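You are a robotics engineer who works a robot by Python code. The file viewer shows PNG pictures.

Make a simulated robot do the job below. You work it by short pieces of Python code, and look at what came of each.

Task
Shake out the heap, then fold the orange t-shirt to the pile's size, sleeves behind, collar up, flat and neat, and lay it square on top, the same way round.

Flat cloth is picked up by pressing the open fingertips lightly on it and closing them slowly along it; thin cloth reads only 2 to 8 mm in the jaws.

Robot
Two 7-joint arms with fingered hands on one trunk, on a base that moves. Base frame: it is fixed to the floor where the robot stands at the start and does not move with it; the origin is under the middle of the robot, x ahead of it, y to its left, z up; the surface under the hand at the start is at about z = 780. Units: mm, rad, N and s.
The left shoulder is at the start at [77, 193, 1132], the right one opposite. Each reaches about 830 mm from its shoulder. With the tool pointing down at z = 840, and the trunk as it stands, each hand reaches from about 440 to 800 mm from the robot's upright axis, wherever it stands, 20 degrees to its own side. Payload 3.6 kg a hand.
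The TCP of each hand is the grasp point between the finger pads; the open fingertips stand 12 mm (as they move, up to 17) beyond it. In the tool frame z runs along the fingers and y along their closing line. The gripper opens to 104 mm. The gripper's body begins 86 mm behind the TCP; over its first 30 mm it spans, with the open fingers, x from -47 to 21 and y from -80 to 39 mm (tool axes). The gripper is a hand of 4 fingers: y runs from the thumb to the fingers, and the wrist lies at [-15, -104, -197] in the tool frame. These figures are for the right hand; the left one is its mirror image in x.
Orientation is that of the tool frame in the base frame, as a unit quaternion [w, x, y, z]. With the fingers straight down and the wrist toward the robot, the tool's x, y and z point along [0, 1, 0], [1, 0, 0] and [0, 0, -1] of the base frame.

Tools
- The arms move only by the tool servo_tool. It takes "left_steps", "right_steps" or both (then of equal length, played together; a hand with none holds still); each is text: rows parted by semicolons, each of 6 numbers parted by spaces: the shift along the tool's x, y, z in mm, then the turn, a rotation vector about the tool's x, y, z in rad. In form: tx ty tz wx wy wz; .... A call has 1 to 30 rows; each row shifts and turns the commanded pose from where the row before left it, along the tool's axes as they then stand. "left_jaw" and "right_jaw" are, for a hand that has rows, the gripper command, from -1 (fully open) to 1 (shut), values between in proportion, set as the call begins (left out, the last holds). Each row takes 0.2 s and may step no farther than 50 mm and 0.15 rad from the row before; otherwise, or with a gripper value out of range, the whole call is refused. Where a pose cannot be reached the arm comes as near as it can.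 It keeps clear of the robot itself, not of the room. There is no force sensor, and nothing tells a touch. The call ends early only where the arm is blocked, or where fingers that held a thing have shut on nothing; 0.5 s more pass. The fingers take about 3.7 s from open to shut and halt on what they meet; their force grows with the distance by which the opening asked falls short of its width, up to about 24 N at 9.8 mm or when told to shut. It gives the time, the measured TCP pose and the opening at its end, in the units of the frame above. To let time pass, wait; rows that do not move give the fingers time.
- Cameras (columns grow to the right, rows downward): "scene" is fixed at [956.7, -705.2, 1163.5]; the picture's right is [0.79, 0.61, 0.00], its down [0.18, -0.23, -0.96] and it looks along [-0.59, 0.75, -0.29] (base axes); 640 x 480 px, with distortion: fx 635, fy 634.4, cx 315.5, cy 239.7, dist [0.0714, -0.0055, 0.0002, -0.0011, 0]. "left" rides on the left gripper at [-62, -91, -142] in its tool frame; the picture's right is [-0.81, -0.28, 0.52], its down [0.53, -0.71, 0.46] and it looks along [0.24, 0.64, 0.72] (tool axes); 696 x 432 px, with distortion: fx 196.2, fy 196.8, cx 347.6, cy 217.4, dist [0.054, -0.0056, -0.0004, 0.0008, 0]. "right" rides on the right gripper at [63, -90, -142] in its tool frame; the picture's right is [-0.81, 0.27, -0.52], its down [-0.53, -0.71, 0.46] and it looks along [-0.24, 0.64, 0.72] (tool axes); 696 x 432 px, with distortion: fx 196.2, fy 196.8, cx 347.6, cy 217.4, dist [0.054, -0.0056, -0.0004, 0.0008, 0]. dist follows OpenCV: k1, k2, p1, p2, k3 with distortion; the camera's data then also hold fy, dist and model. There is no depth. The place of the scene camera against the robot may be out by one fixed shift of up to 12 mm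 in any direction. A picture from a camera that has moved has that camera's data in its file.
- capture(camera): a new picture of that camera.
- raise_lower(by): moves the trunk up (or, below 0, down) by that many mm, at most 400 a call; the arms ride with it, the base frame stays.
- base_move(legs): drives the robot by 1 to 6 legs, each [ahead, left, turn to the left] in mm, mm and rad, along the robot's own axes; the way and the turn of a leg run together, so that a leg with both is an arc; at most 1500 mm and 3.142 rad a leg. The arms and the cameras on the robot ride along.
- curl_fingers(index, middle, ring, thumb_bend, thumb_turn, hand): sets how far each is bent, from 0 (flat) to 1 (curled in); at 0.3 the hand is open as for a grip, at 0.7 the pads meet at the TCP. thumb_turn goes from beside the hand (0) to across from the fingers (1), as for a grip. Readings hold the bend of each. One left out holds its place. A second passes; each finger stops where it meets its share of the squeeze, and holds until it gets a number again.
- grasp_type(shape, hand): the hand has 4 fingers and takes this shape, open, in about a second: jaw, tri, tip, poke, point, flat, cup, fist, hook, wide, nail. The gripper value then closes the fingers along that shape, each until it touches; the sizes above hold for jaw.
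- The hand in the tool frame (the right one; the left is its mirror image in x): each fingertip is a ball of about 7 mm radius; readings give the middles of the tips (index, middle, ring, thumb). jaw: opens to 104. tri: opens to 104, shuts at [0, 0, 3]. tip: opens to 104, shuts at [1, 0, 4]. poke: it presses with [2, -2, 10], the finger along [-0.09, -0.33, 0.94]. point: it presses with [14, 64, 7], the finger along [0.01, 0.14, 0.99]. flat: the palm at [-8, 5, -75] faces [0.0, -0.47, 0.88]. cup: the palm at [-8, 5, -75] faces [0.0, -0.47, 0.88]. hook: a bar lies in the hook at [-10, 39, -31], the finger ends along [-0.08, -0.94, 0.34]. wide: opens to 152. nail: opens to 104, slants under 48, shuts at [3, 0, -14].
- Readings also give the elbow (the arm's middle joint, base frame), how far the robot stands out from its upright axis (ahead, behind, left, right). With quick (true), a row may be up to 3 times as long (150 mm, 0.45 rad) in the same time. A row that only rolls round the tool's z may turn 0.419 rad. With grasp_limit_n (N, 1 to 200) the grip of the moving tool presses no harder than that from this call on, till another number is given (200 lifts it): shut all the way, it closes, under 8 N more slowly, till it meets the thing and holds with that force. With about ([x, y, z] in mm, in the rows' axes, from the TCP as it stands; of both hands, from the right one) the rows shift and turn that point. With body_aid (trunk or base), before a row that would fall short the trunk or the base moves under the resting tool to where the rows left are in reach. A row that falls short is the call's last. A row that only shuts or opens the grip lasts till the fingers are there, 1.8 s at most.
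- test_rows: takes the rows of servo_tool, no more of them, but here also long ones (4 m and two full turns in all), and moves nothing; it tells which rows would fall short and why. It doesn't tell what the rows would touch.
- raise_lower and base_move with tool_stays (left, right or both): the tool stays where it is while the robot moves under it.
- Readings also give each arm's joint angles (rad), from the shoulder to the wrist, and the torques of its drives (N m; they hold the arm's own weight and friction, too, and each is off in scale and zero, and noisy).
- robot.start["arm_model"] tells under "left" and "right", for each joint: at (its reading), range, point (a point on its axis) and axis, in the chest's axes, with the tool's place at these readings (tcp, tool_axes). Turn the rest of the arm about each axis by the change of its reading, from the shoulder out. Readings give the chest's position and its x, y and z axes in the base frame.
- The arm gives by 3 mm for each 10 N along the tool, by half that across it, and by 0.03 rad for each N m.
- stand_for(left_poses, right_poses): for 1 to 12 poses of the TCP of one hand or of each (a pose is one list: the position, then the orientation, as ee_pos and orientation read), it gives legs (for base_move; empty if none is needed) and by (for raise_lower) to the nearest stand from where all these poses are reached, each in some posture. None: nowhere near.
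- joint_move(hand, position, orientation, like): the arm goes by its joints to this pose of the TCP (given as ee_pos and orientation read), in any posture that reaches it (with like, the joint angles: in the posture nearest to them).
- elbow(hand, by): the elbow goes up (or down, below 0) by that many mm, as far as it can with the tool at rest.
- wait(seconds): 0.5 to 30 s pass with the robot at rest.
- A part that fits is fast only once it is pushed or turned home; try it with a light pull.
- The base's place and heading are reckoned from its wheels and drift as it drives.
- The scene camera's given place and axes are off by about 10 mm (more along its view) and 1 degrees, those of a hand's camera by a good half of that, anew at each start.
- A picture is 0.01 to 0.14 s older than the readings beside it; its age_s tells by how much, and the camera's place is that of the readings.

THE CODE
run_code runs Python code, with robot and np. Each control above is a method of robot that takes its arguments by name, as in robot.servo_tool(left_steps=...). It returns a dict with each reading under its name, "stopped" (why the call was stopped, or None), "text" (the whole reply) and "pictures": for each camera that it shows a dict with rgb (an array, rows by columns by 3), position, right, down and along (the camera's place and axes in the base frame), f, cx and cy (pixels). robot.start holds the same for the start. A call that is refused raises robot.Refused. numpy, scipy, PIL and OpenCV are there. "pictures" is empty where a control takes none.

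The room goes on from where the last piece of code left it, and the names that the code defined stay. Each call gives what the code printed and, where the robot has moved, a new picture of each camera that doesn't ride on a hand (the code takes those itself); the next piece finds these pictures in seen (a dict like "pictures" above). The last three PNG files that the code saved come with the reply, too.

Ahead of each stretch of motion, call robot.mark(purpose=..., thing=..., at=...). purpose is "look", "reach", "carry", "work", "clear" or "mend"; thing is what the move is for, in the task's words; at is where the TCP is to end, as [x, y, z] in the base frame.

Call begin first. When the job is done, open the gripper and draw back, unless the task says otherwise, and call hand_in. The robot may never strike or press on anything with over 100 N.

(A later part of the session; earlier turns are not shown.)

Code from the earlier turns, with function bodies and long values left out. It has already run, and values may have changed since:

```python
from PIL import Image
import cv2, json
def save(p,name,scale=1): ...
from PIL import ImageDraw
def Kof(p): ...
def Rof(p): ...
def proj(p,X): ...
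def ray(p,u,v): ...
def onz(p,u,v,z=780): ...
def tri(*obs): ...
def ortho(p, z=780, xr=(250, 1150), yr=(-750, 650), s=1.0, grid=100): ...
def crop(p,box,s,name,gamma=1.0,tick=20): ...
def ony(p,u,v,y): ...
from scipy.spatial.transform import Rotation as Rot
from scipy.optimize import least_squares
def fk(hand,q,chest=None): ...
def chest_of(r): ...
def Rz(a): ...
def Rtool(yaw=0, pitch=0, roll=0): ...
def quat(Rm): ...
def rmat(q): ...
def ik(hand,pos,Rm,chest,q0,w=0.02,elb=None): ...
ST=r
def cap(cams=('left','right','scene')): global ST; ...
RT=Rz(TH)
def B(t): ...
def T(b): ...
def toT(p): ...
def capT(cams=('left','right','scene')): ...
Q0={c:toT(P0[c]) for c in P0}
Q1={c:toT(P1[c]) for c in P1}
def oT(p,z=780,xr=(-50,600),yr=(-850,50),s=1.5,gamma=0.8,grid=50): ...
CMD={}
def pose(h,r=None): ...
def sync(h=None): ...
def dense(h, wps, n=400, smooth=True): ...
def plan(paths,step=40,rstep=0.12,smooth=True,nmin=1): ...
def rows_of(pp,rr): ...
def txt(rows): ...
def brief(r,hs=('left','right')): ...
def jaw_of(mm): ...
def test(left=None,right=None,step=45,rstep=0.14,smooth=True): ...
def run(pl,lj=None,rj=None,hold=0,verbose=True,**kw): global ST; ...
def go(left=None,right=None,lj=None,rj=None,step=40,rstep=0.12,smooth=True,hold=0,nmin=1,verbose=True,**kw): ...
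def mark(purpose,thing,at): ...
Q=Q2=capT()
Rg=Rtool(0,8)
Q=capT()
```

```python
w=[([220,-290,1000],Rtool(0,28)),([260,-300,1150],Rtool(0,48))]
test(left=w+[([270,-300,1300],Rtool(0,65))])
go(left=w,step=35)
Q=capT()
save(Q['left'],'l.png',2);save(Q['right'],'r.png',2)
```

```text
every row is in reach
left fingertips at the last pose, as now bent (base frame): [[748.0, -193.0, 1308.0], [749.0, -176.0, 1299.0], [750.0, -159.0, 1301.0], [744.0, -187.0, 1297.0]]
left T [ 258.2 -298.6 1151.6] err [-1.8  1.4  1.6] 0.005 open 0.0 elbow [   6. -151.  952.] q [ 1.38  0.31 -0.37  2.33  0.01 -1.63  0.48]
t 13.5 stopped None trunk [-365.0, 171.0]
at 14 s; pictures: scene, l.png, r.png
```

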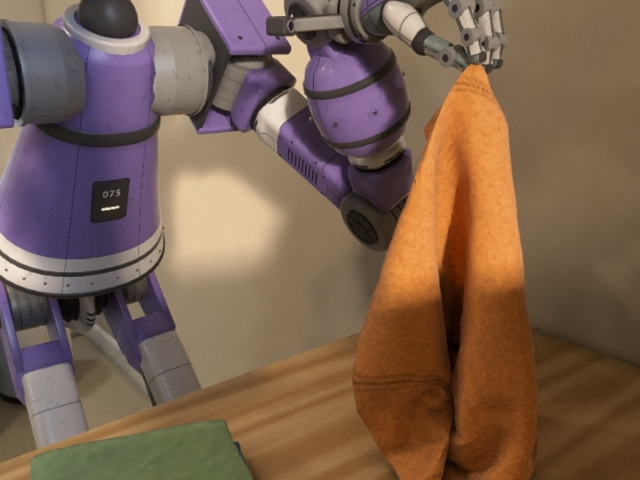

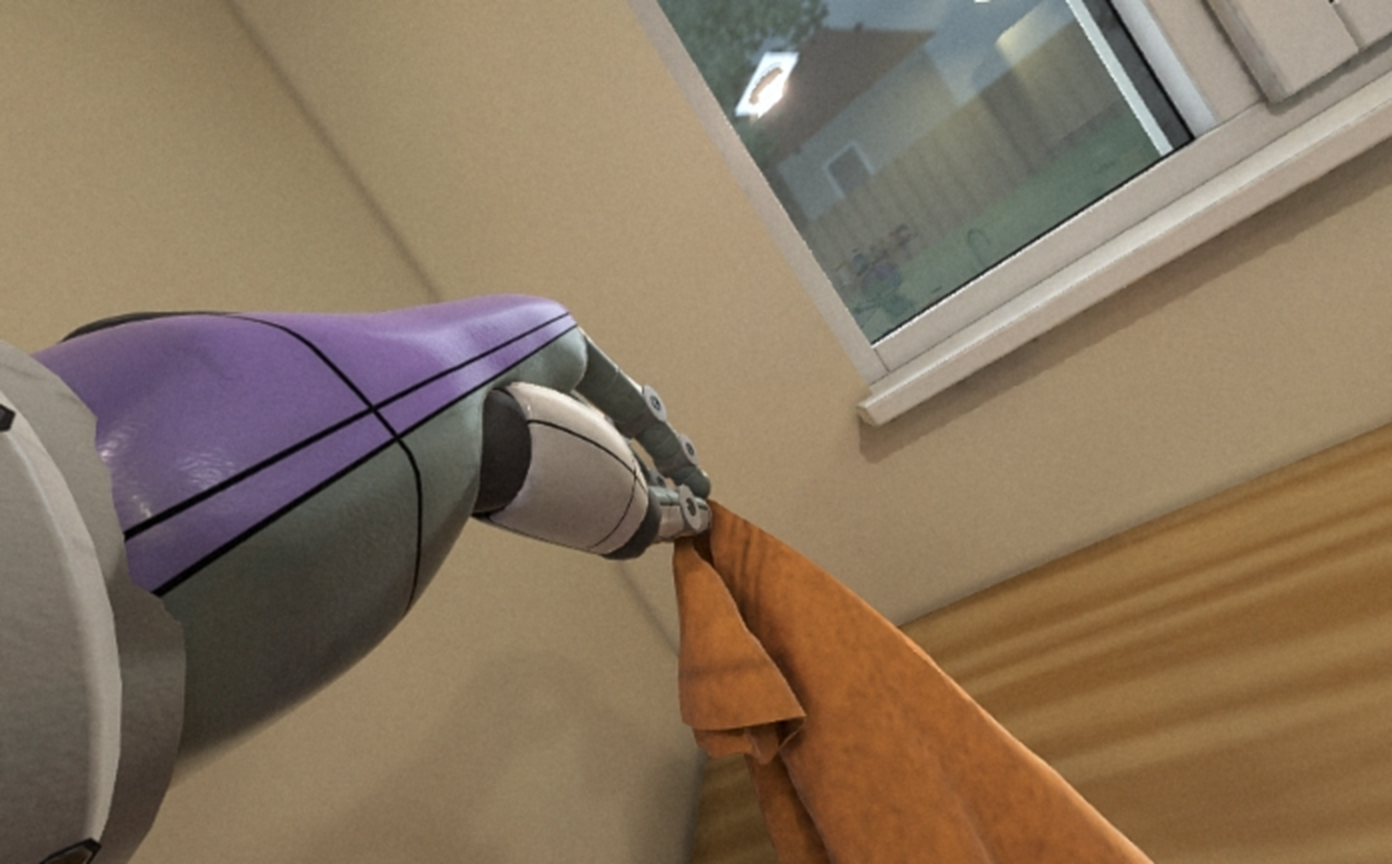

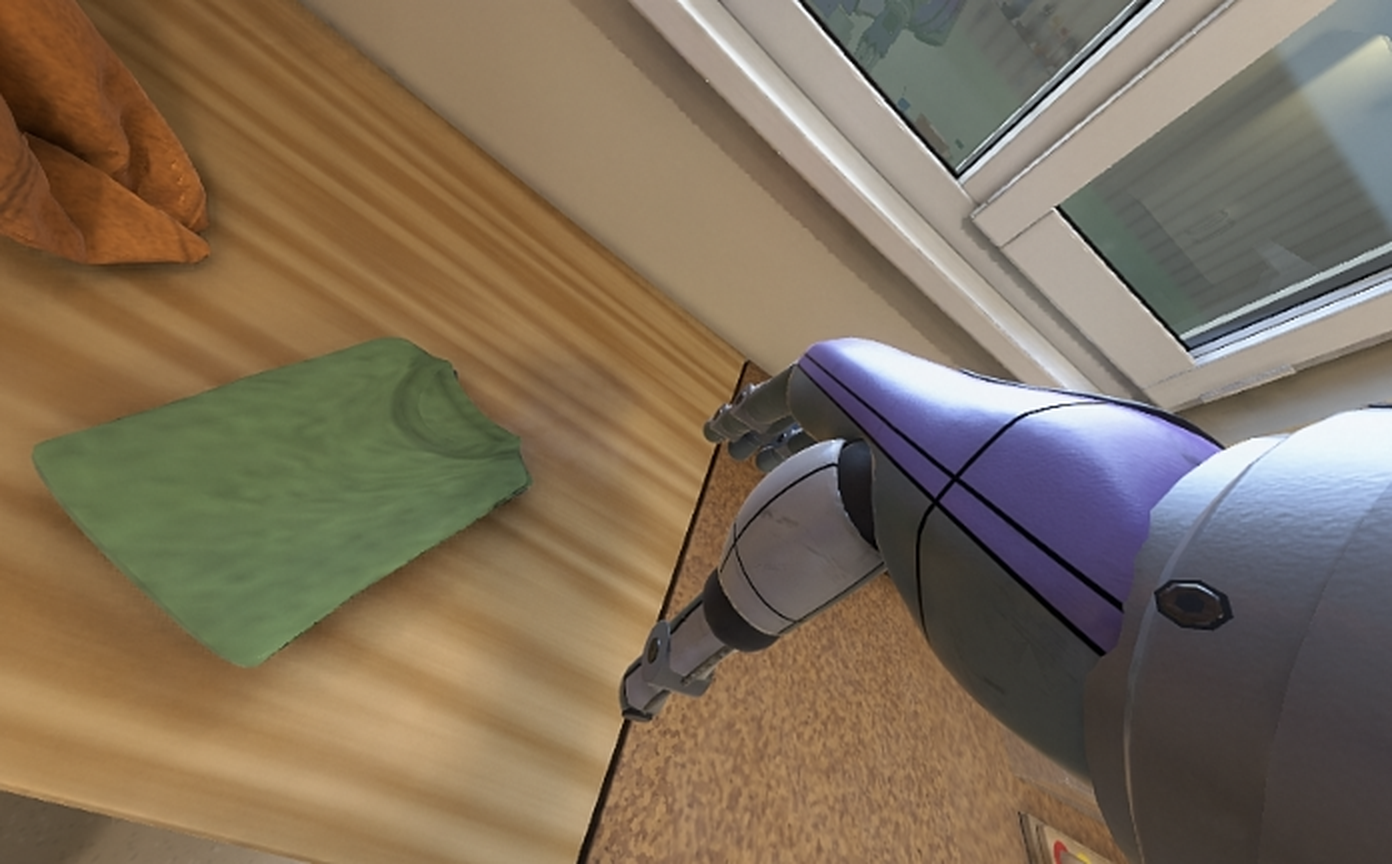

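```python
Q3=Q
go(left=[([265,-300,1290],Rtool(0,62))],step=35,hold=2)
Q=Q4=capT()
save(Q['left'],'l.png',2);crop(Q['scene'],(300,0,620,480),3,'s.png',0.8)
```

```text
left T [ 263.2 -297.6 1290.9] err [-1.8  2.4  0.9] 0.002 open 0.0 elbow [  50. -167. 1026.] q [ 1.66  0.26 -0.33  2.21  0.01 -1.57  0.42]
t 17.3 stopped None trunk [-365.0, 171.0]
at 18 s; pictures: scene, l.png, s.png
```

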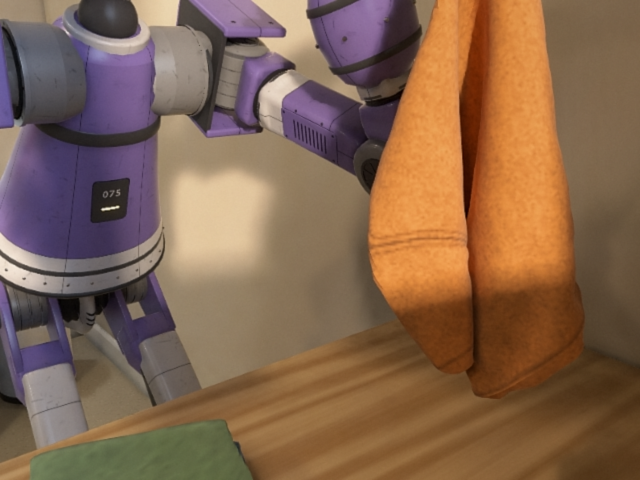

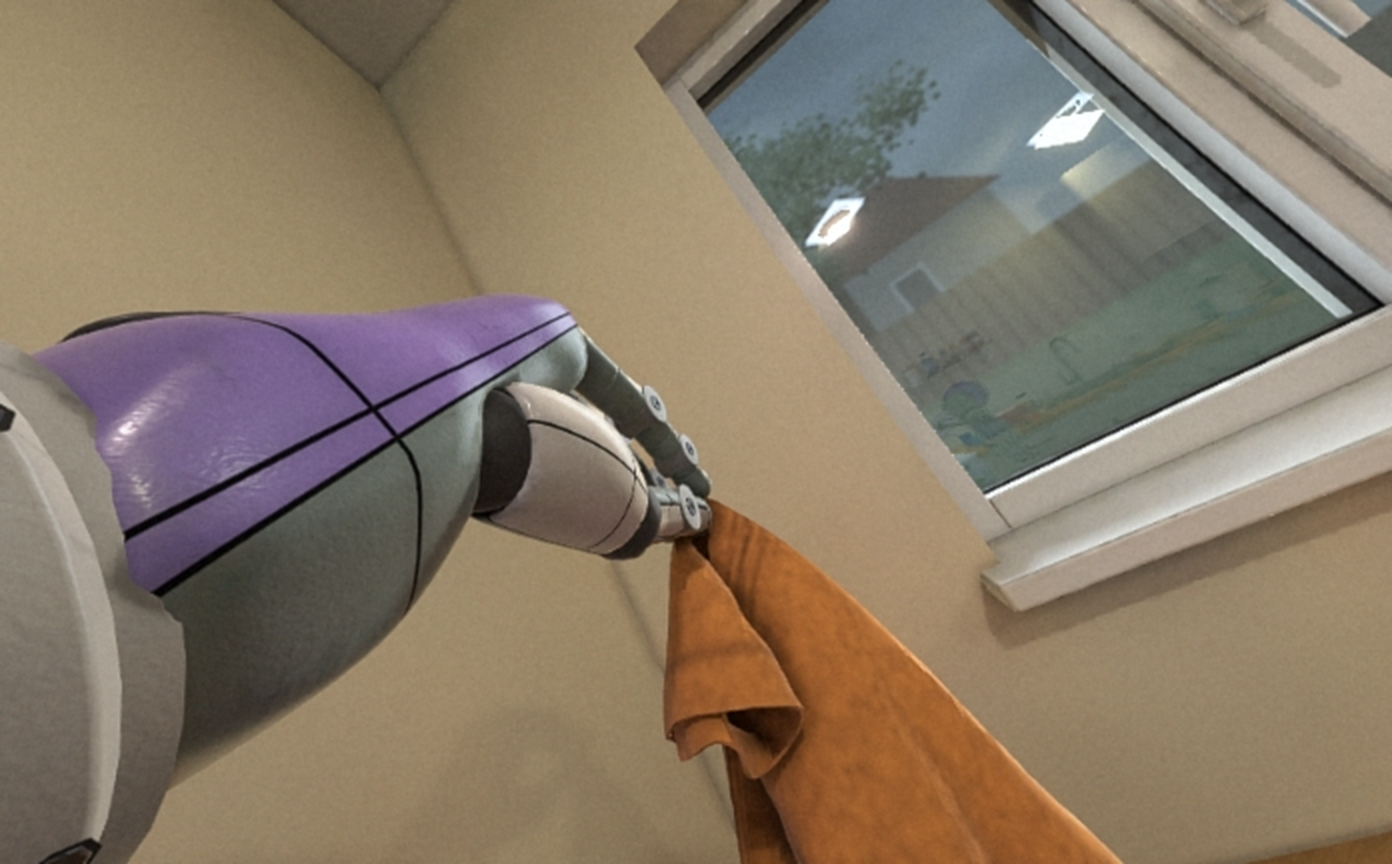

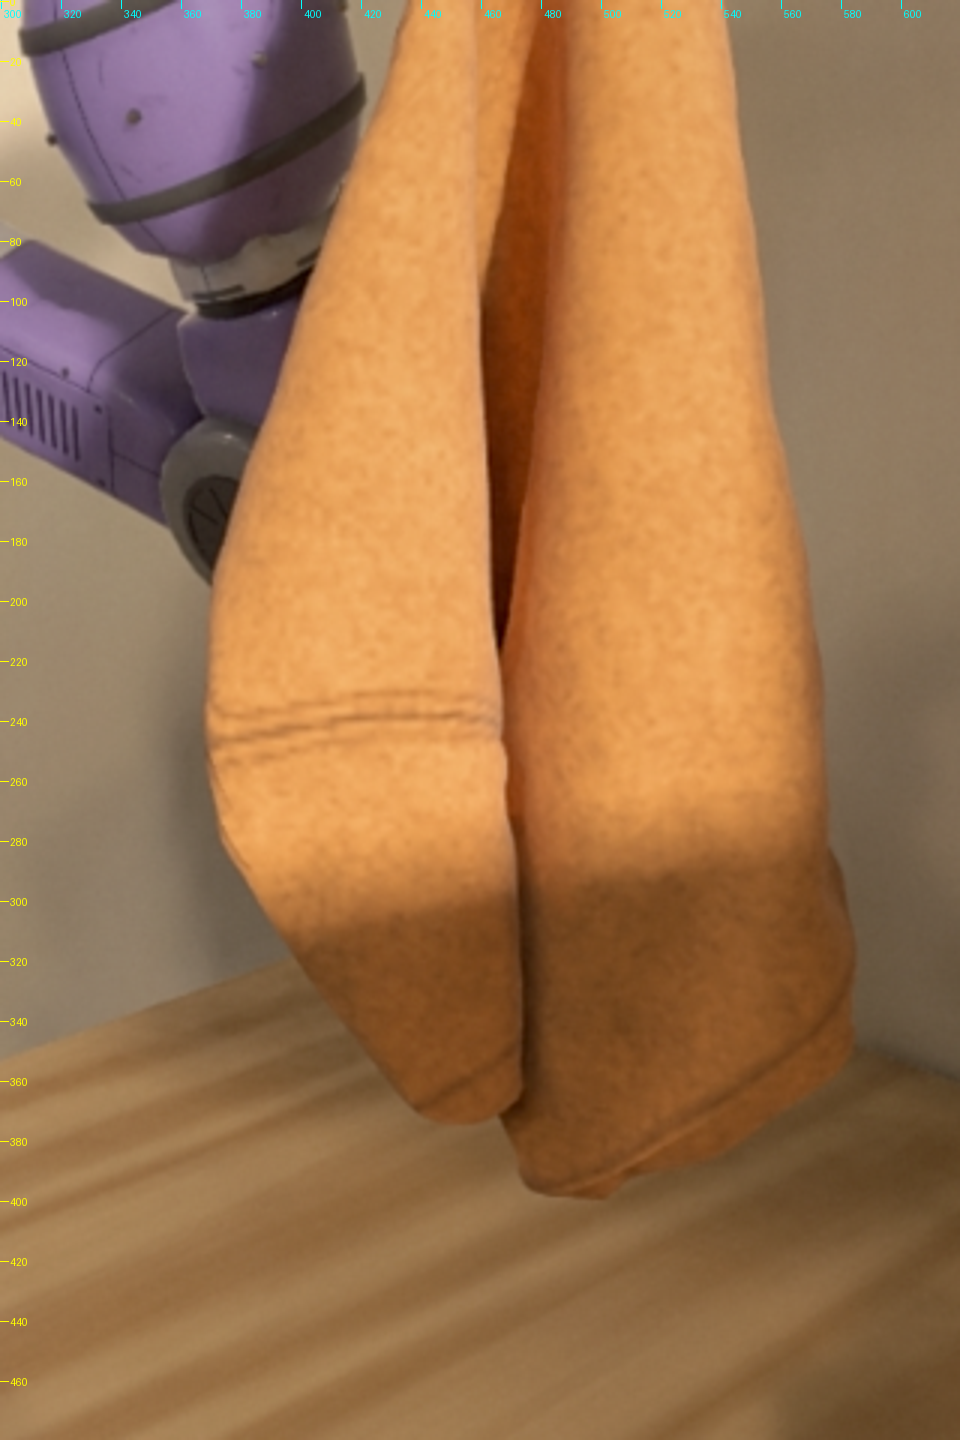

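```python
def chestT(r=None):
    c,C=chest_of(r or ST); return (T(c),RT.T@C)
Rr=Rtool(42,45); pr=np.array([165,-520,1040.])
q,ep,er,el=ik('right',pr,Rr,chestT(),np.array([0.8,0.6,-0.4,2.1,0,-1.5,0.5]))
print(q.round(2),ep,er,el.round())
def jmove(h,p,Rm,like):
    global ST
    ST=robot.joint_move(hand=h,position=B(p).tolist(),orientation=[float(v) for v in quat(RT@Rm)],like=[float(v) for v in like])
    CMD[h]=(np.array(p,float),Rm); brief(ST,[h]); return ST
mark('reach','orange t-shirt, second shoulder',[215,-375,1010])
jmove('right',pr,Rr,q)
Q=Q5=capT()
save(Q['right'],'r.png',2)
```

```text
[ 0.84  0.7  -0.11  2.44  0.97 -0.93  0.12] 0.0003063265879599995 2.8509462168742545e-06 [-141. -819.  910.]
right T [ 164.9 -519.7 1040. ] err [-0.1  0.3 -0. ] 0.005 open 103.7 elbow [-144. -911. 1062.] q [ 1.32  1.25 -0.81  2.44  0.57 -0.45  0.84]
t 20.0 stopped None trunk [-365.0, 171.0]
at 20 s; pictures: scene, r.png
```

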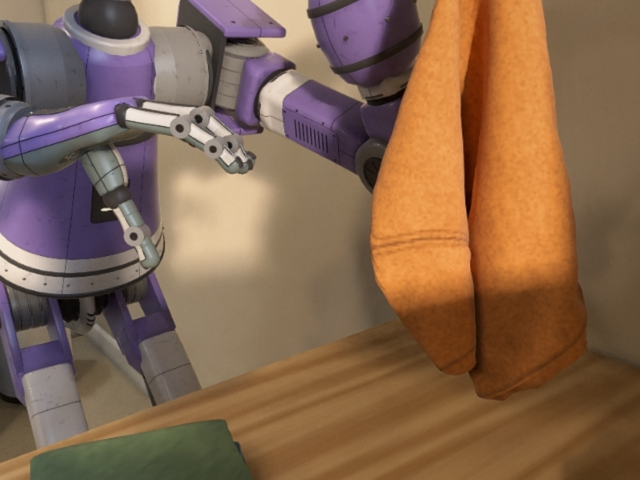

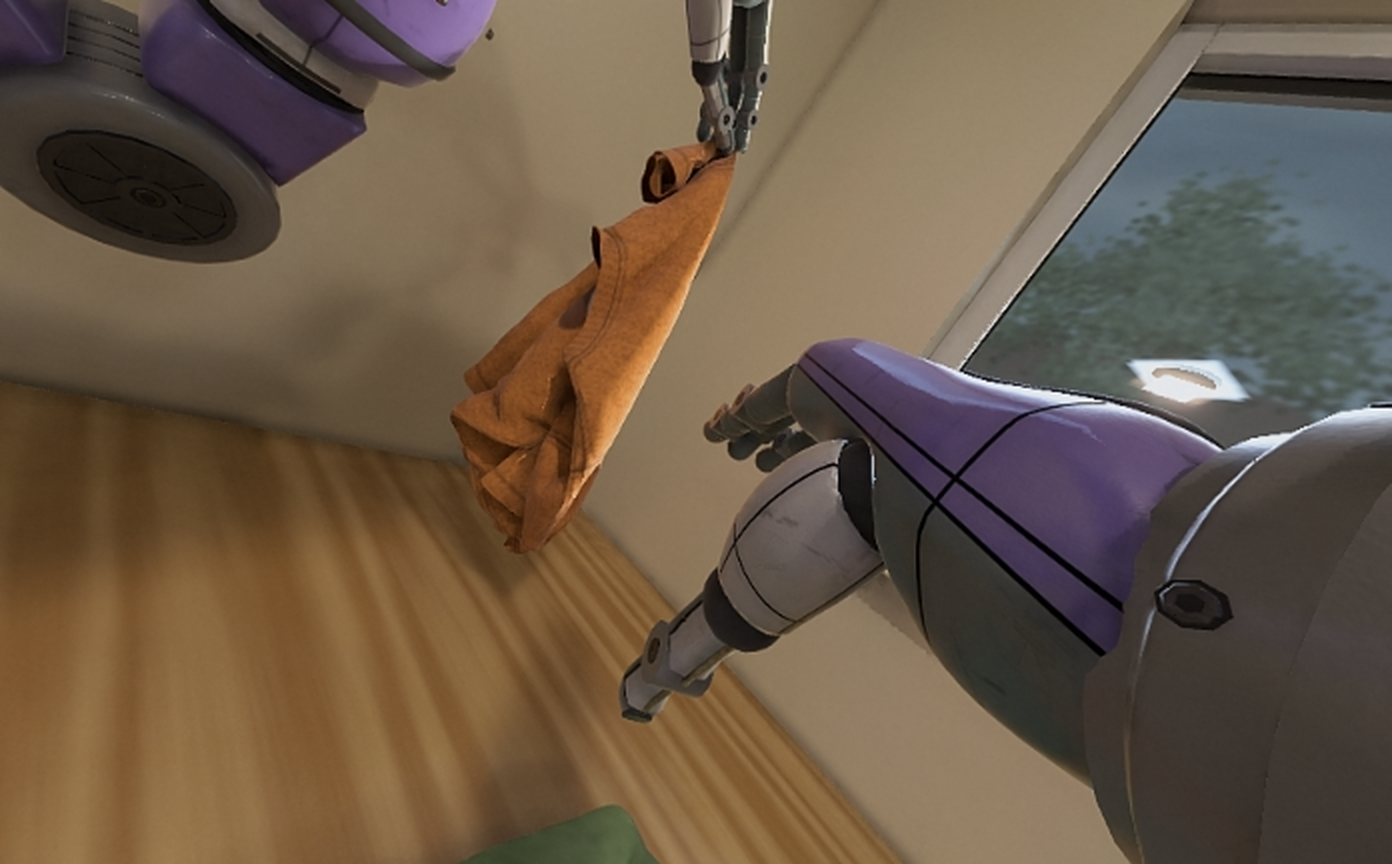

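```python
def virt(p,target,f=1500,size=(800,1100),gamma=0.75,name=None):
    # upright virtual view from the same place
    a=np.array(target,float)-p['position']; a/=np.linalg.norm(a)
    r=np.cross(a,[0,0,1.]); r/=np.linalg.norm(r); d=np.cross(a,r)
    v=dict(position=p['position'],right=r,down=d,along=a,f=f,fy=f,cx=size[0]/2,cy=size[1]/2,dist=np.zeros(5))
    U,V=np.meshgrid(np.arange(size[0]),np.arange(size[1]))
    X=p['position']+300*(a+((U-v['cx'])/f)[...,None]*r+((V-v['cy'])/f)[...,None]*d)
    uv=proj(p,X).astype(np.float32)
    v['rgb']=cv2.remap(((p['rgb']/255.)**gamma*255).astype(np.uint8),uv[...,0],uv[...,1],cv2.INTER_CUBIC)
    if name: Image.fromarray(v['rgb']).save(name)
    return v
def avg(c,n=6):
    ps=[toT(robot.capture(camera=c)['pictures'][c]) for _ in range(n)]
    p=dict(ps[-1]); p['rgb']=np.mean([q['rgb'].astype(float) for q in ps],0).round().astype(np.uint8); return p
Q5['right']=avg('right')
V=virt(Q5['right'],[250,-320,1070],900,(700,1200),name='a.png')
crop(Q5['right'],(215,95,355,285),7,'b.png',0.7)
```

```text
at 20 s; pictures: a.png, b.png
```

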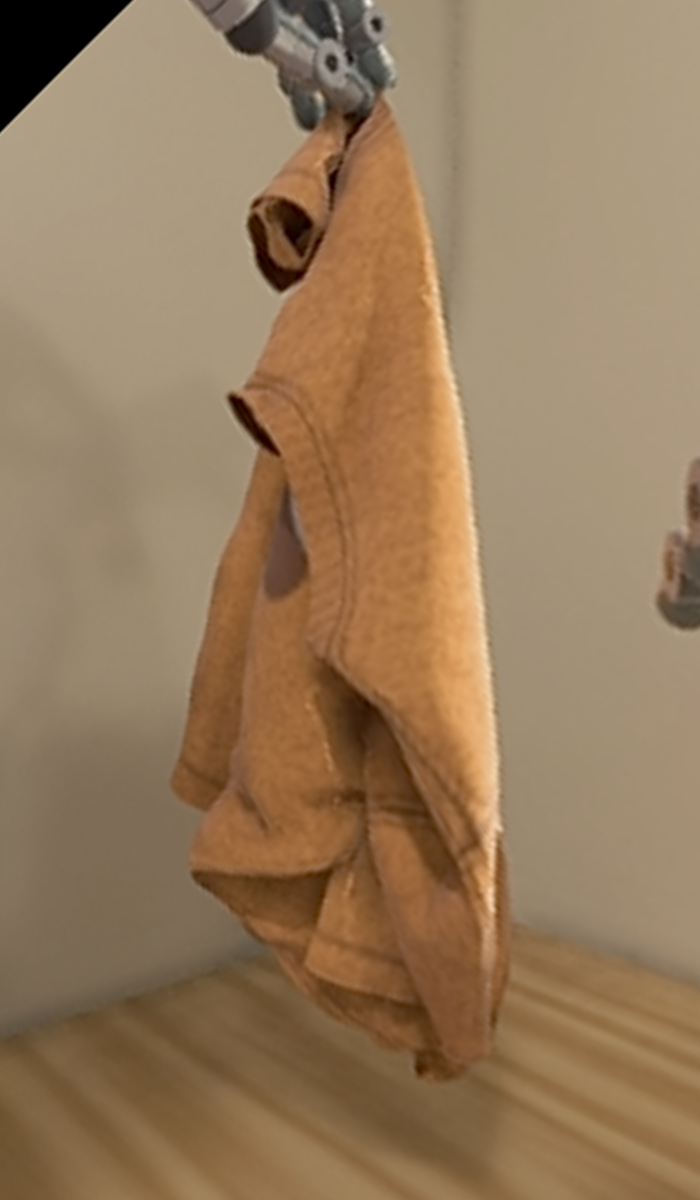

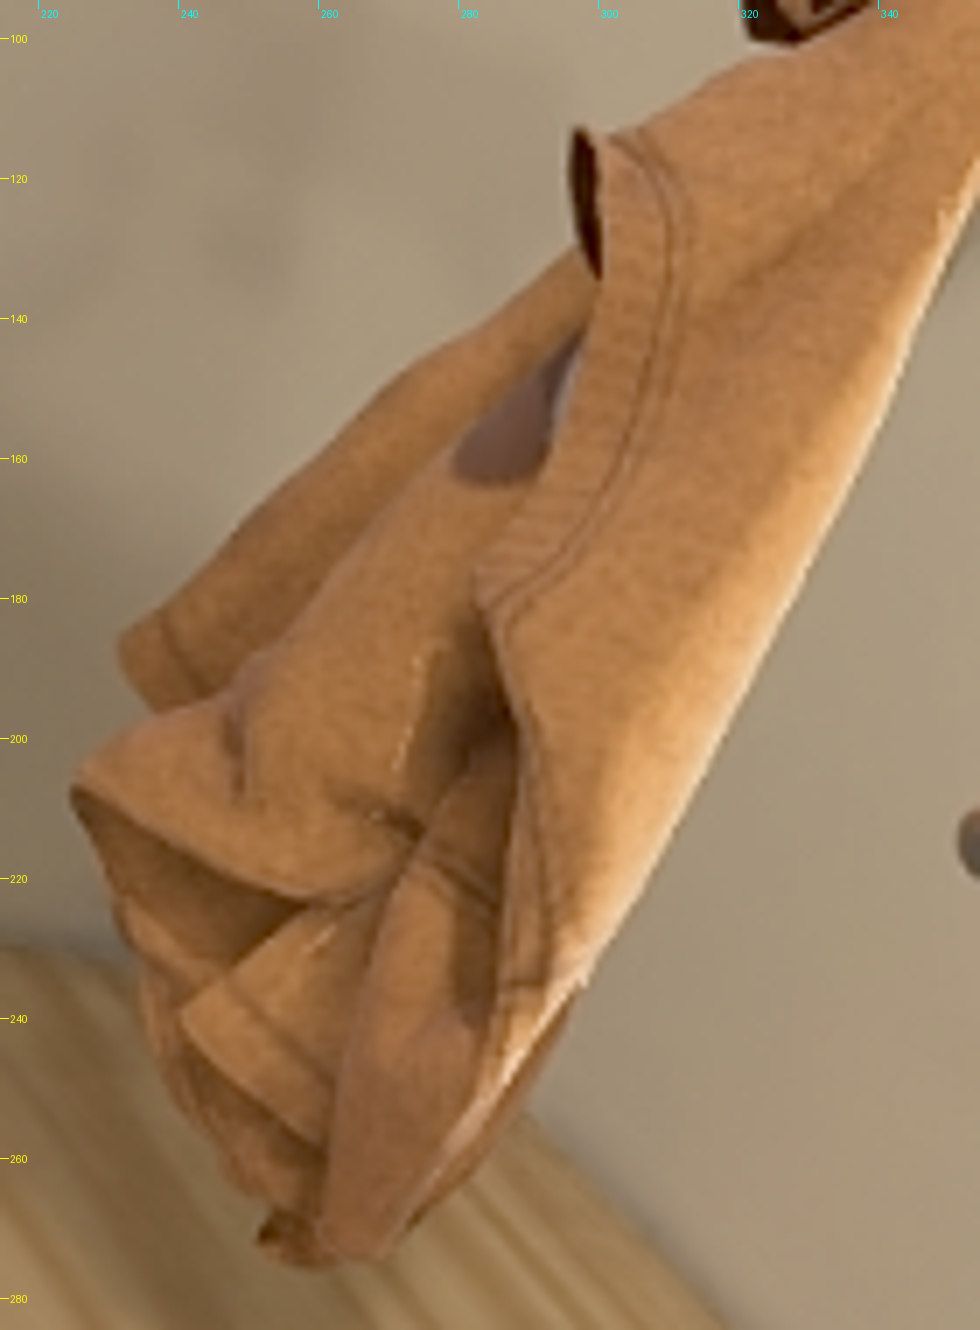

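```python
def tips(h,r=None):
    r=r or ST; p,Rm=pose(h,r); return p+np.array(r[h+'_fingertips'])@Rm.T
def overlay(p,pts,box,s,name,gamma=0.75):
    im=crop(p,box,s,name,gamma); d=ImageDraw.Draw(im)
    for i,uv in enumerate(proj(p,np.array(pts,float))):
        x=(uv[0]-box[0]+.5)*s;y=(uv[1]-box[1]+.5)*s
        d.ellipse([x-4,y-4,x+4,y+4],outline=(0,255,0),width=2); d.text((x+6,y-6),str(i),fill=(0,255,0))
    im.save(name)
Q5['scene']=avg('scene',3)
overlay(Q5['scene'],tips('right'),(100,100,480,400),3,'a.png')
overlay(Q5['right'],list(tips('right'))+list(tips('left')),(290,40,420,380),3,'b.png')
print('junction',tri((Q5['scene'],371,246),(Q5['right'],293,235)))
print('sleeve tip',tri((Q5['scene'],455,375),(Q5['right'],265,274)))
```

```text
junction (array([ 229.6, -401.6,  997.4]), [4.0, 4.0])
sleeve tip (array([ 286.8, -352.4,  885.6]), [3.2, 3.2])
at 20 s; pictures: a.png, b.png
```

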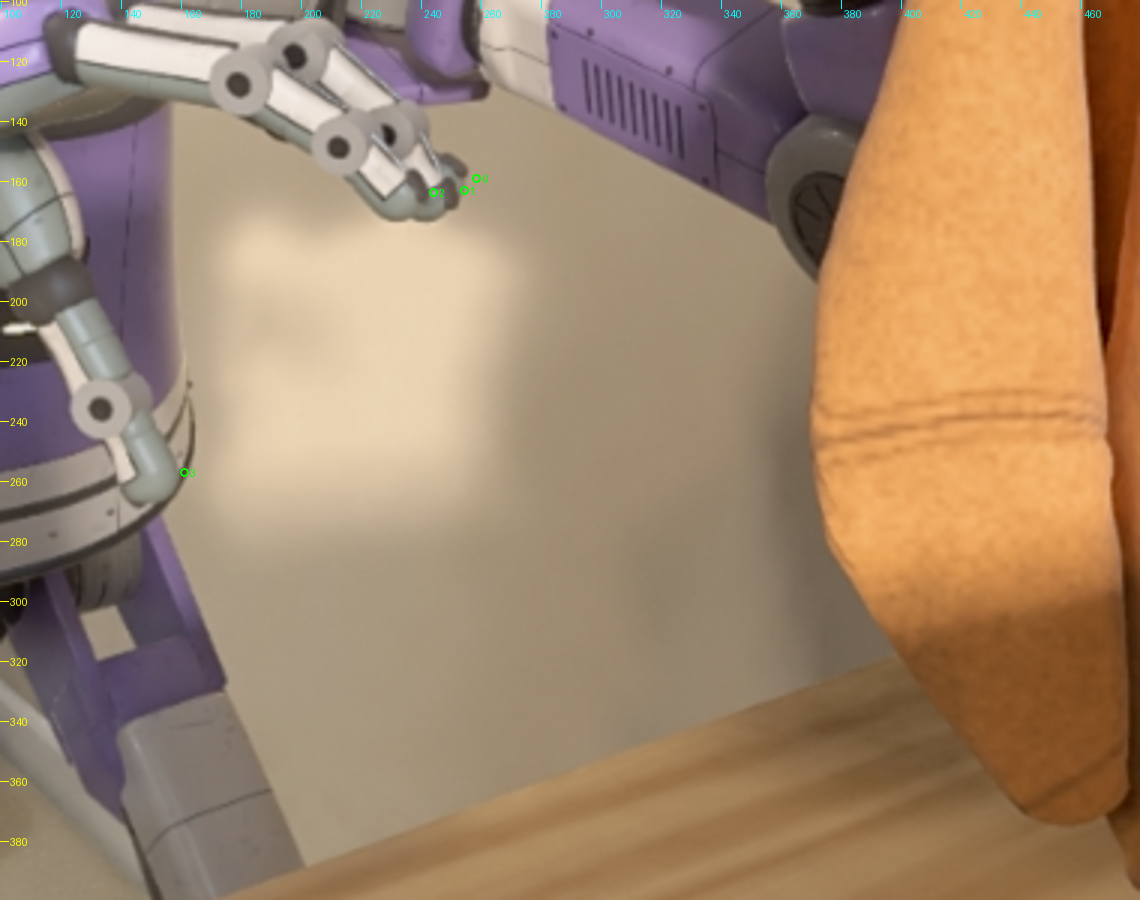

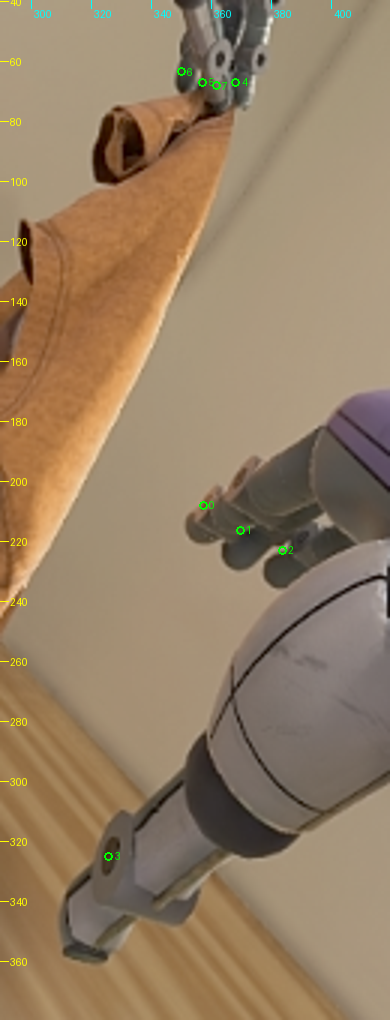

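```python
def montage(items,name,cols=3,half=22,s=8,gamma=0.7):
    W=2*half*s; rows=-(-len(items)//cols); M=Image.new('RGB',(W*cols,W*rows))
    for i,(p,u,v,lab) in enumerate(items):
        u=int(round(u));v=int(round(v))
        pad=dict(rgb=np.pad(p['rgb'],((60,60),(60,60),(0,0))))
        a=pad['rgb'][v-half+60:v+half+60,u-half+60:u+half+60]
        im=Image.fromarray(((a/255.)**gamma*255).astype(np.uint8)).resize((W,W),Image.BICUBIC); d=ImageDraw.Draw(im,'RGBA')
        for uu in range(-(-(u-half)//10)*10,u+half,10):
            c=(uu-u+half+.5)*s; d.line([(c,0),(c,W)],fill=(0,255,255,60)); d.text((c+2,2),str(uu),fill=(0,255,255))
        for vv in range(-(-(v-half)//10)*10,v+half,10):
            c=(vv-v+half+.5)*s; d.line([(0,c),(W,c)],fill=(255,255,0,60)); d.text((2,c+1),str(vv),fill=(255,255,0))
        d.text((W-90,W-14),lab,fill=(255,255,255)); d.rectangle([0,0,W-1,W-1],outline=(0,0,0))
        M.paste(im,((i%cols)*W,(i//cols)*W))
    M.save(name)
montage([(Q0['left'],325,208,'L0 fing'),(Q0['left'],368,338,'L0 thumb'),(Q2['left'],332,222,'L2 fing'),(Q2['left'],355,305,'L2 thumb'),
 (Q5['right'],370,220,'R fing'),(Q5['right'],322,345,'R thumb'),(Q5['right'],362,68,'R sees L'),(Q5['scene'],238,160,'S fing'),
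 (Q5['scene'],145,255,'S thumb'),(Q0['scene'],497,178,'S0 Lfing'),(Q0['scene'],412,172,'S0 Lthumb'),(Q0['scene'],165,197,'S0 Rfing')],'a.png',4)
montage([(Q0['left'],341,123,'L0 corner'),(Q0['right'],289,68,'R0 corner'),(Q5['right'],280,243,'R5 corner'),(Q2['left'],292,150,'L2 corner'),
 (Q1['left'],286,20,'L1 sill'),(Q3['left'],432,205,'L3 sill'),(Q4['left'],497,292,'L4 sill'),(Q0['right'],428,88,'R0 sill'),
 (Q3['left'],437,172,'L3 glass'),(Q4['left'],494,247,'L4 glass'),(Q0['right'],476,80,'R0 glass'),(Q4['left'],350,50,'L4 glasstop')],'b.png',4)
montage([(Q1['left'],544,198,'L1 colL'),(Q1['right'],223,180,'R1 colL'),(Q2['left'],570,51,'L2 colL'),(Q0['right'],361,232,'R0 colL'),
 (Q1['left'],672,166,'L1 colR'),(Q1['right'],259,218,'R1 colR'),(Q1['left'],547,14,'L1 farR'),(Q1['right'],374,181,'R1 farR'),
 (Q1['right'],480,88,'R1 glass2'),(Q0['right'],567,182,'R0 glass2'),(Q4['left'],688,152,'L4 glass2'),(Q5['right'],597,37,'R5 glasstop')],'c.png',4)
```

```text
at 20 s; pictures: a.png, b.png, c.png
```

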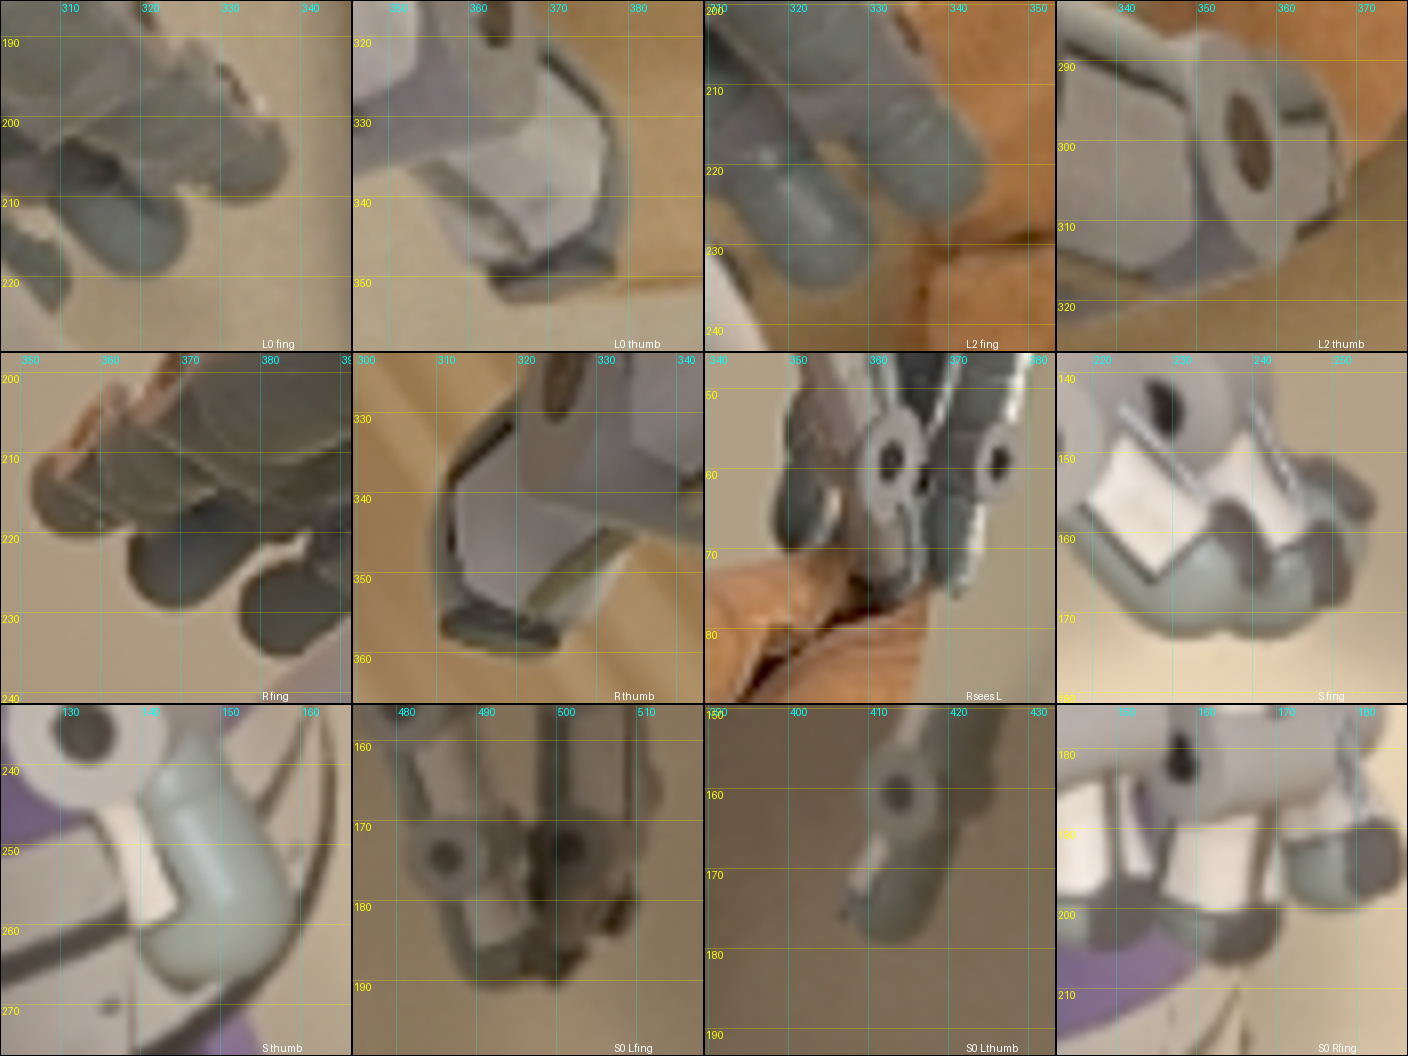

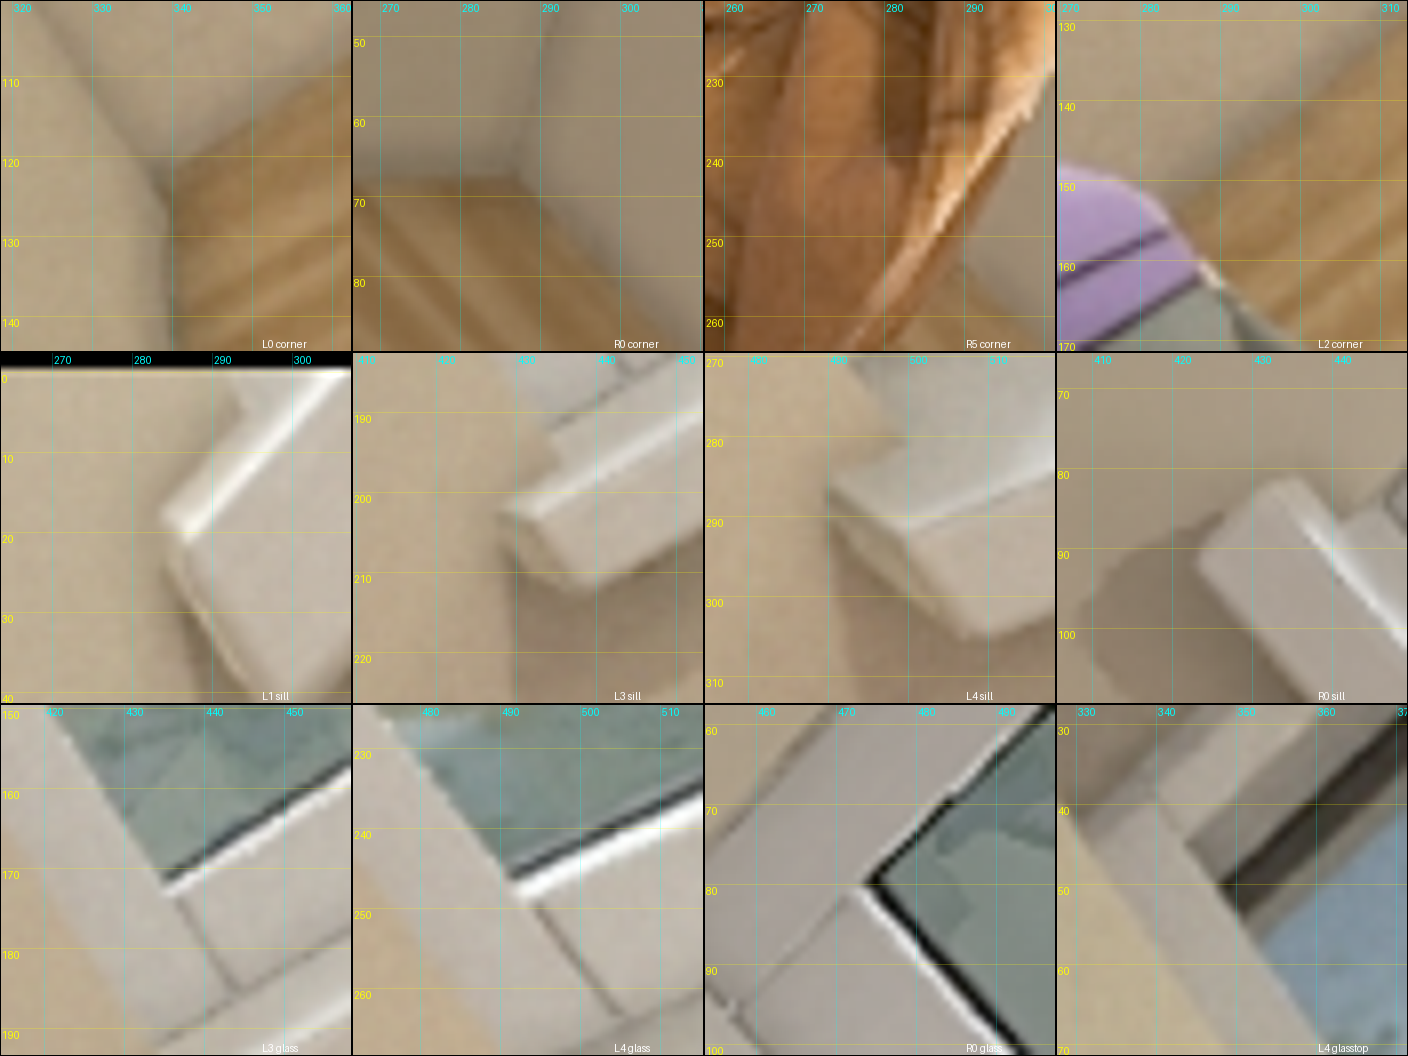

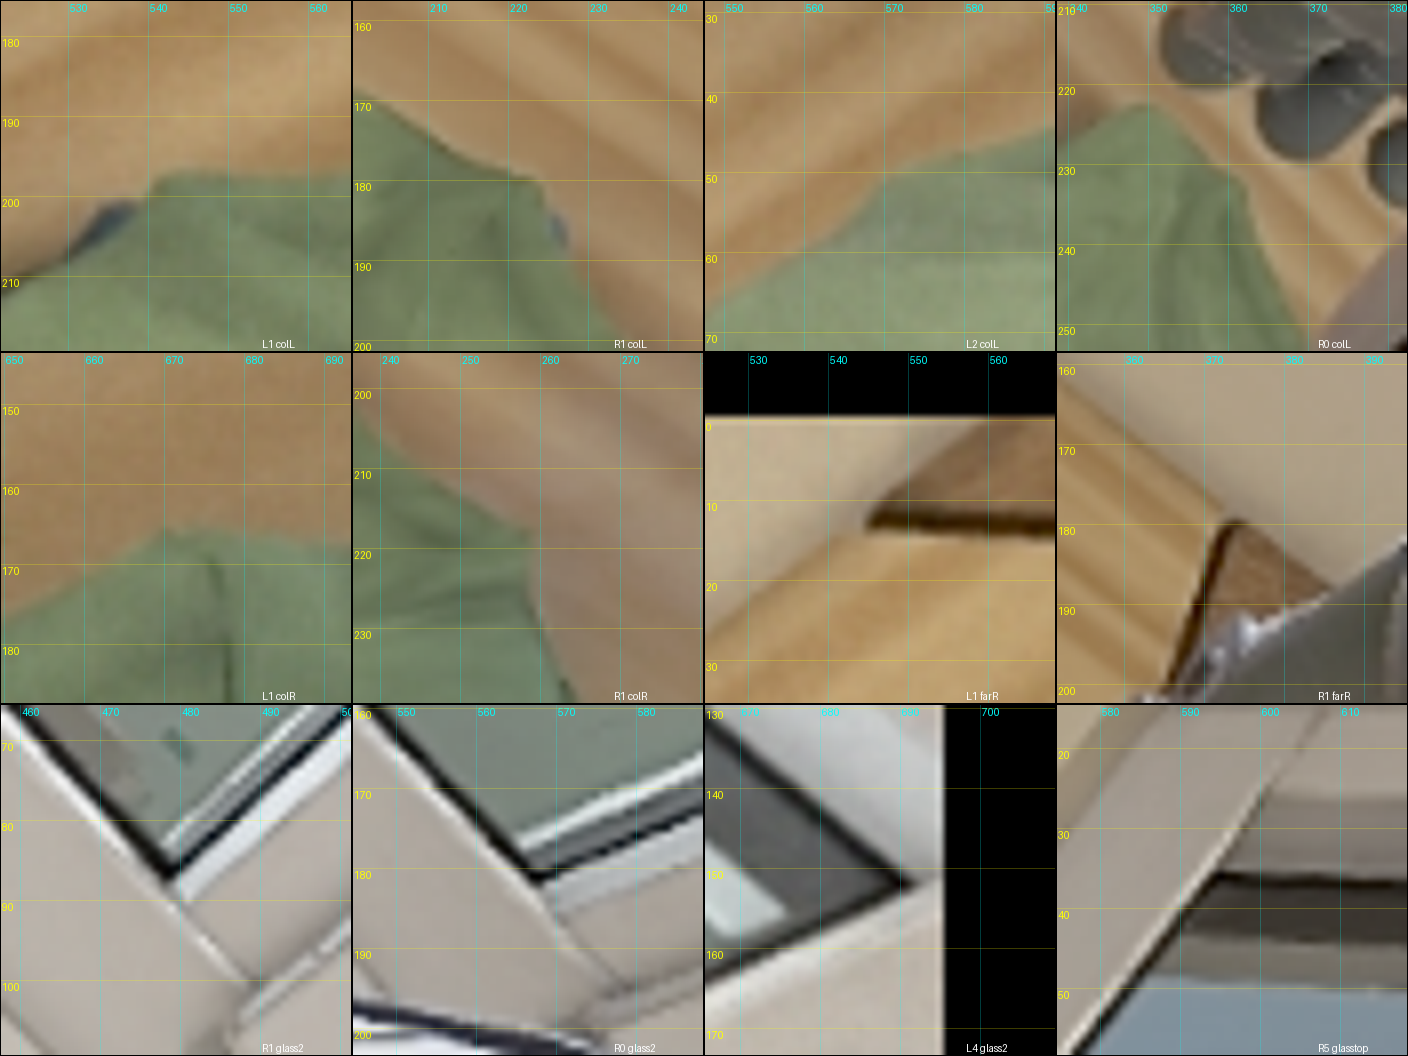

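```python
def corr(p,x):
    Rm=Rof(p); q=dict(p); q['position']=p['position']+Rm.T@x[:3]
    R2=Rot.from_rotvec(x[3:6]).as_matrix()@Rm; q['right'],q['down'],q['along']=R2; return q
def drift(x,X,vec=False):
    c=T([0,0,0]); Rm=Rz(x[2])
    return Rm@X if vec else c+Rm@(X-c)+np.array([x[0],x[1],0])
def driftp(p,x):
    q=dict(p); q['position']=drift(x,p['position'])
    for k in ['right','down','along']: q[k]=drift(x,p[k],True)
    return q
IM={'L0':Q0['left'],'R0':Q0['right'],'S0':Q0['scene'],'L1':Q1['left'],'R1':Q1['right'],'L2':Q2['left'],'L3':Q3['left'],'L4':Q4['left'],'R5':Q5['right'],'S5':Q5['scene']}
t0L=tips('left',robot.start);t0R=tips('right',robot.start);t5L=tips('left');t5R=tips('right')
# tips for L2 from the camera pose
def tool_from_cam(p,h):
    pos,Rm=pose(h,robot.start); p0=Q0[h]
    Rc=Rof(p0)@Rm; tc=Rm.T@(p0['position']-pos)
    Rt=Rof(p).T@Rc; return p['position']-Rt@tc,Rt
pp,Rm=tool_from_cam(Q2['left'],'left'); t2L=pp+np.array([[-6.5,37.0,3.4],[10.4,36.5,4.3]])@Rm.T
KN=[('L0',t0L[0],332.5,205,1,1),('L0',t0L[1],319.5,214,1,1),('L0',t0L[3],368,340,3,1),('L2',t2L[0],337.5,221,1,0),('L2',t2L[1],323.5,229.5,1,0),
('R5',t5R[0],357.5,215,1,0),('R5',t5R[1],369.7,223,1,0),('R5',t5R[2],383,229.5,1,0),('R5',t5R[3],320,347,3,0),
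('R5',t5L[2],351.5,66,1,0),('R5',t5L[0],369.5,72,1.5,0),('R5',t5L[3],362,73,1.5,0),
('S5',t5R[2],231,164.5,1.5,0),('S5',t5R[1],241.5,165,1.5,0),('S5',t5R[3],149,259,1.5,0),
('S0',t0L[3],412.5,173.5,1.5,1),('S0',t0L[0],491.5,186,1.5,1),('S0',t0R[1],162,200,1.5,1),('S0',t0R[0],177,194,1.5,1)]
UN={'corner':[('L0',340,122.5),('R0',287.5,68)],'sill':[('L1',286.5,21),('L3',432,203.5),('L4',499,291.5),('R0',435,84)],
'glass2':[('R1',479,87),('R0',568,181.5),('L4',690.5,152)],'colL':[('L1',542,197.5),('R1',223,180),('L2',570,50),('R0',362,232.5)],
'colR':[('L1',671,165.5),('R1',259.5,218.5)],'farR':[('L1',545,13.8),('R1',372.5,179.5)]}
EDGE=[('R0',0,131),('R0',100,213),('R0',200,295),('R0',345,430),('L0',400,349),('L0',500,343),('L0',690,330),('S0',0,462),('S0',230,378),('S0',454,299),('R1',0,397),('R1',130,430)]
names=list(UN); X0=[tri(*[(IM[k],u,v) for k,u,v in UN[n]])[0] for n in names]
def camk(k,x):
    i={'L':0,'R':1,'S':2}[k[0]]; p=corr(IM[k],x[6*i:6*i+6])
    return driftp(p,x[18:21]) if k in('L0','R0') else p
def res(x,show=False):
    e=[]; C={k:camk(k,x) for k in IM}
    for k,X,u,v,s,dr in KN:
        Xw=drift(x[18:21],X) if dr else X
        r=proj(C[k],Xw)-[u,v]; e+=list(r/s)
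        if show: print(k,r.round(1))
    for j,n in enumerate(names):
        X=x[24+3*j:27+3*j]
        for k,u,v in UN[n]:
            r=proj(C[k],X)-[u,v]; e+=list(r/0.8)
            if show: print(n,k,r.round(1),X.round(1))
        if n in('corner','farR'): e.append((X[2]-x[21])/1)
    for k,u,v in EDGE:
        X=onz(C[k],u,v,x[21]); r=X[0]-x[22]-x[23]*X[1]; e.append(r/3)
        if show: print('edge',k,round(r,1))
    for i,s in enumerate([1,1,1.8]): e+=list(x[6*i:6*i+6]/(s*np.array([5,5,9,.01,.01,.01])))
    e+=list(x[18:21]/[4,4,.006]); e.append((x[21]-781)/2)
    return np.array(e)
x0=np.concatenate([np.zeros(21),[781,0,0],np.ravel(X0)])
s=least_squares(res,x0,loss='soft_l1',x_scale='jac'); XC=s.x; res(XC,True)
print(XC[:18].reshape(3,6).round(4),XC[18:24].round(4))
cov=np.linalg.inv(s.jac.T@s.jac); print(np.sqrt(np.diag(cov))[:24].round(4))
```

```text
L0 [-0.6  0.6]
L0 [-1.1  0.1]
L0 [-0.8 -4.1]
L2 [ 0.3 -0.7]
L2 [0.9 1. ]
R5 [-0.6 -0.3]
R5 [-0.2  0.3]
R5 [0.8 1. ]
R5 [ 1.9 -5.7]
R5 [-0.2  1.4]
R5 [-0.1 -0.9]
R5 [ 0.9 -0.9]
S5 [-0.1  1.1]
S5 [-0.1 -0. ]
S5 [0. 0.]
S0 [0.  0.6]
S0 [0.3 0.4]
S0 [-0.1 -1.7]
S0 [ 0.2 -0.7]
corner L0 [-0.1  0.1] [682.    7.3 779.9]
corner R0 [0.1 0.1] [682.    7.3 779.9]
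sill L1 [ 0.2 -0.1] [ 662.  -437.5 1077. ]
sill L3 [0.5 0.1] [ 662.  -437.5 1077. ]
sill L4 [-0.1 -0.4] [ 662.  -437.5 1077. ]
sill R0 [-0.9 -0.4] [ 662.  -437.5 1077. ]
glass2 R1 [-0.2 -0.1] [ 816.6 -957.2 1130.3]
glass2 R0 [0.4 0.5] [ 816.6 -957.2 1130.3]
glass2 L4 [-0.   0.2] [ 816.6 -957.2 1130.3]
colL L1 [0.3 0. ] [ 322.  -579.2  809.1]
colL R1 [ 0.  -0.1] [ 322.  -579.2  809.1]
colL L2 [-0.2  0. ] [ 322.  -579.2  809.1]
colL R0 [ 0.1 -0.1] [ 322.  -579.2  809.1]
colR L1 [-0.  -0.1] [ 290.5 -674.9  806.8]
colR R1 [-0.1  0.1] [ 290.5 -674.9  806.8]
farR L1 [ 0.2 -0.2] [ 673.6 -888.5  779.6]
farR R1 [-0.4 -0.7] [ 673.6 -888.5  779.6]
edge R0 -1.3
edge R0 -1.4
edge R0 0.3
edge R0 -0.6
edge L0 0.6
edge L0 -0.7
edge L0 1.2
edge S0 -0.7
edge S0 -0.8
edge S0 1.4
edge R1 1.5
edge R1 0.7
[[ 1.13140e+00  4.07640e+00  1.65305e+01 -8.60000e-03 -1.50000e-02
  -4.90000e-03]
 [ 1.47300e-01 -4.68470e+00  7.08860e+00 -1.28000e-02 -3.00000e-03
   1.31000e-02]
 [ 5.28400e+00  8.45500e-01 -3.12590e+00 -3.70000e-03 -9.20000e-03
  -3.80000e-03]] [ 1.815200e+00 -1.705500e+00 -2.900000e-03  7.798219e+02  8.887200e+00
  6.600000e-03]
[1.3091e+00 1.1096e+00 2.1613e+00 4.6000e-03 6.1000e-03 2.8000e-03
 1.1757e+00 1.4892e+00 2.0432e+00 5.2000e-03 3.9000e-03 3.7000e-03
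 3.6776e+00 3.1550e+00 4.1874e+00 5.0000e-03 6.6000e-03 5.3000e-03
 2.0779e+00 2.6495e+00 3.4000e-03 1.8477e+00 3.6058e+00 5.9000e-03]
at 20 s; pictures: none, as the robot has not moved
```

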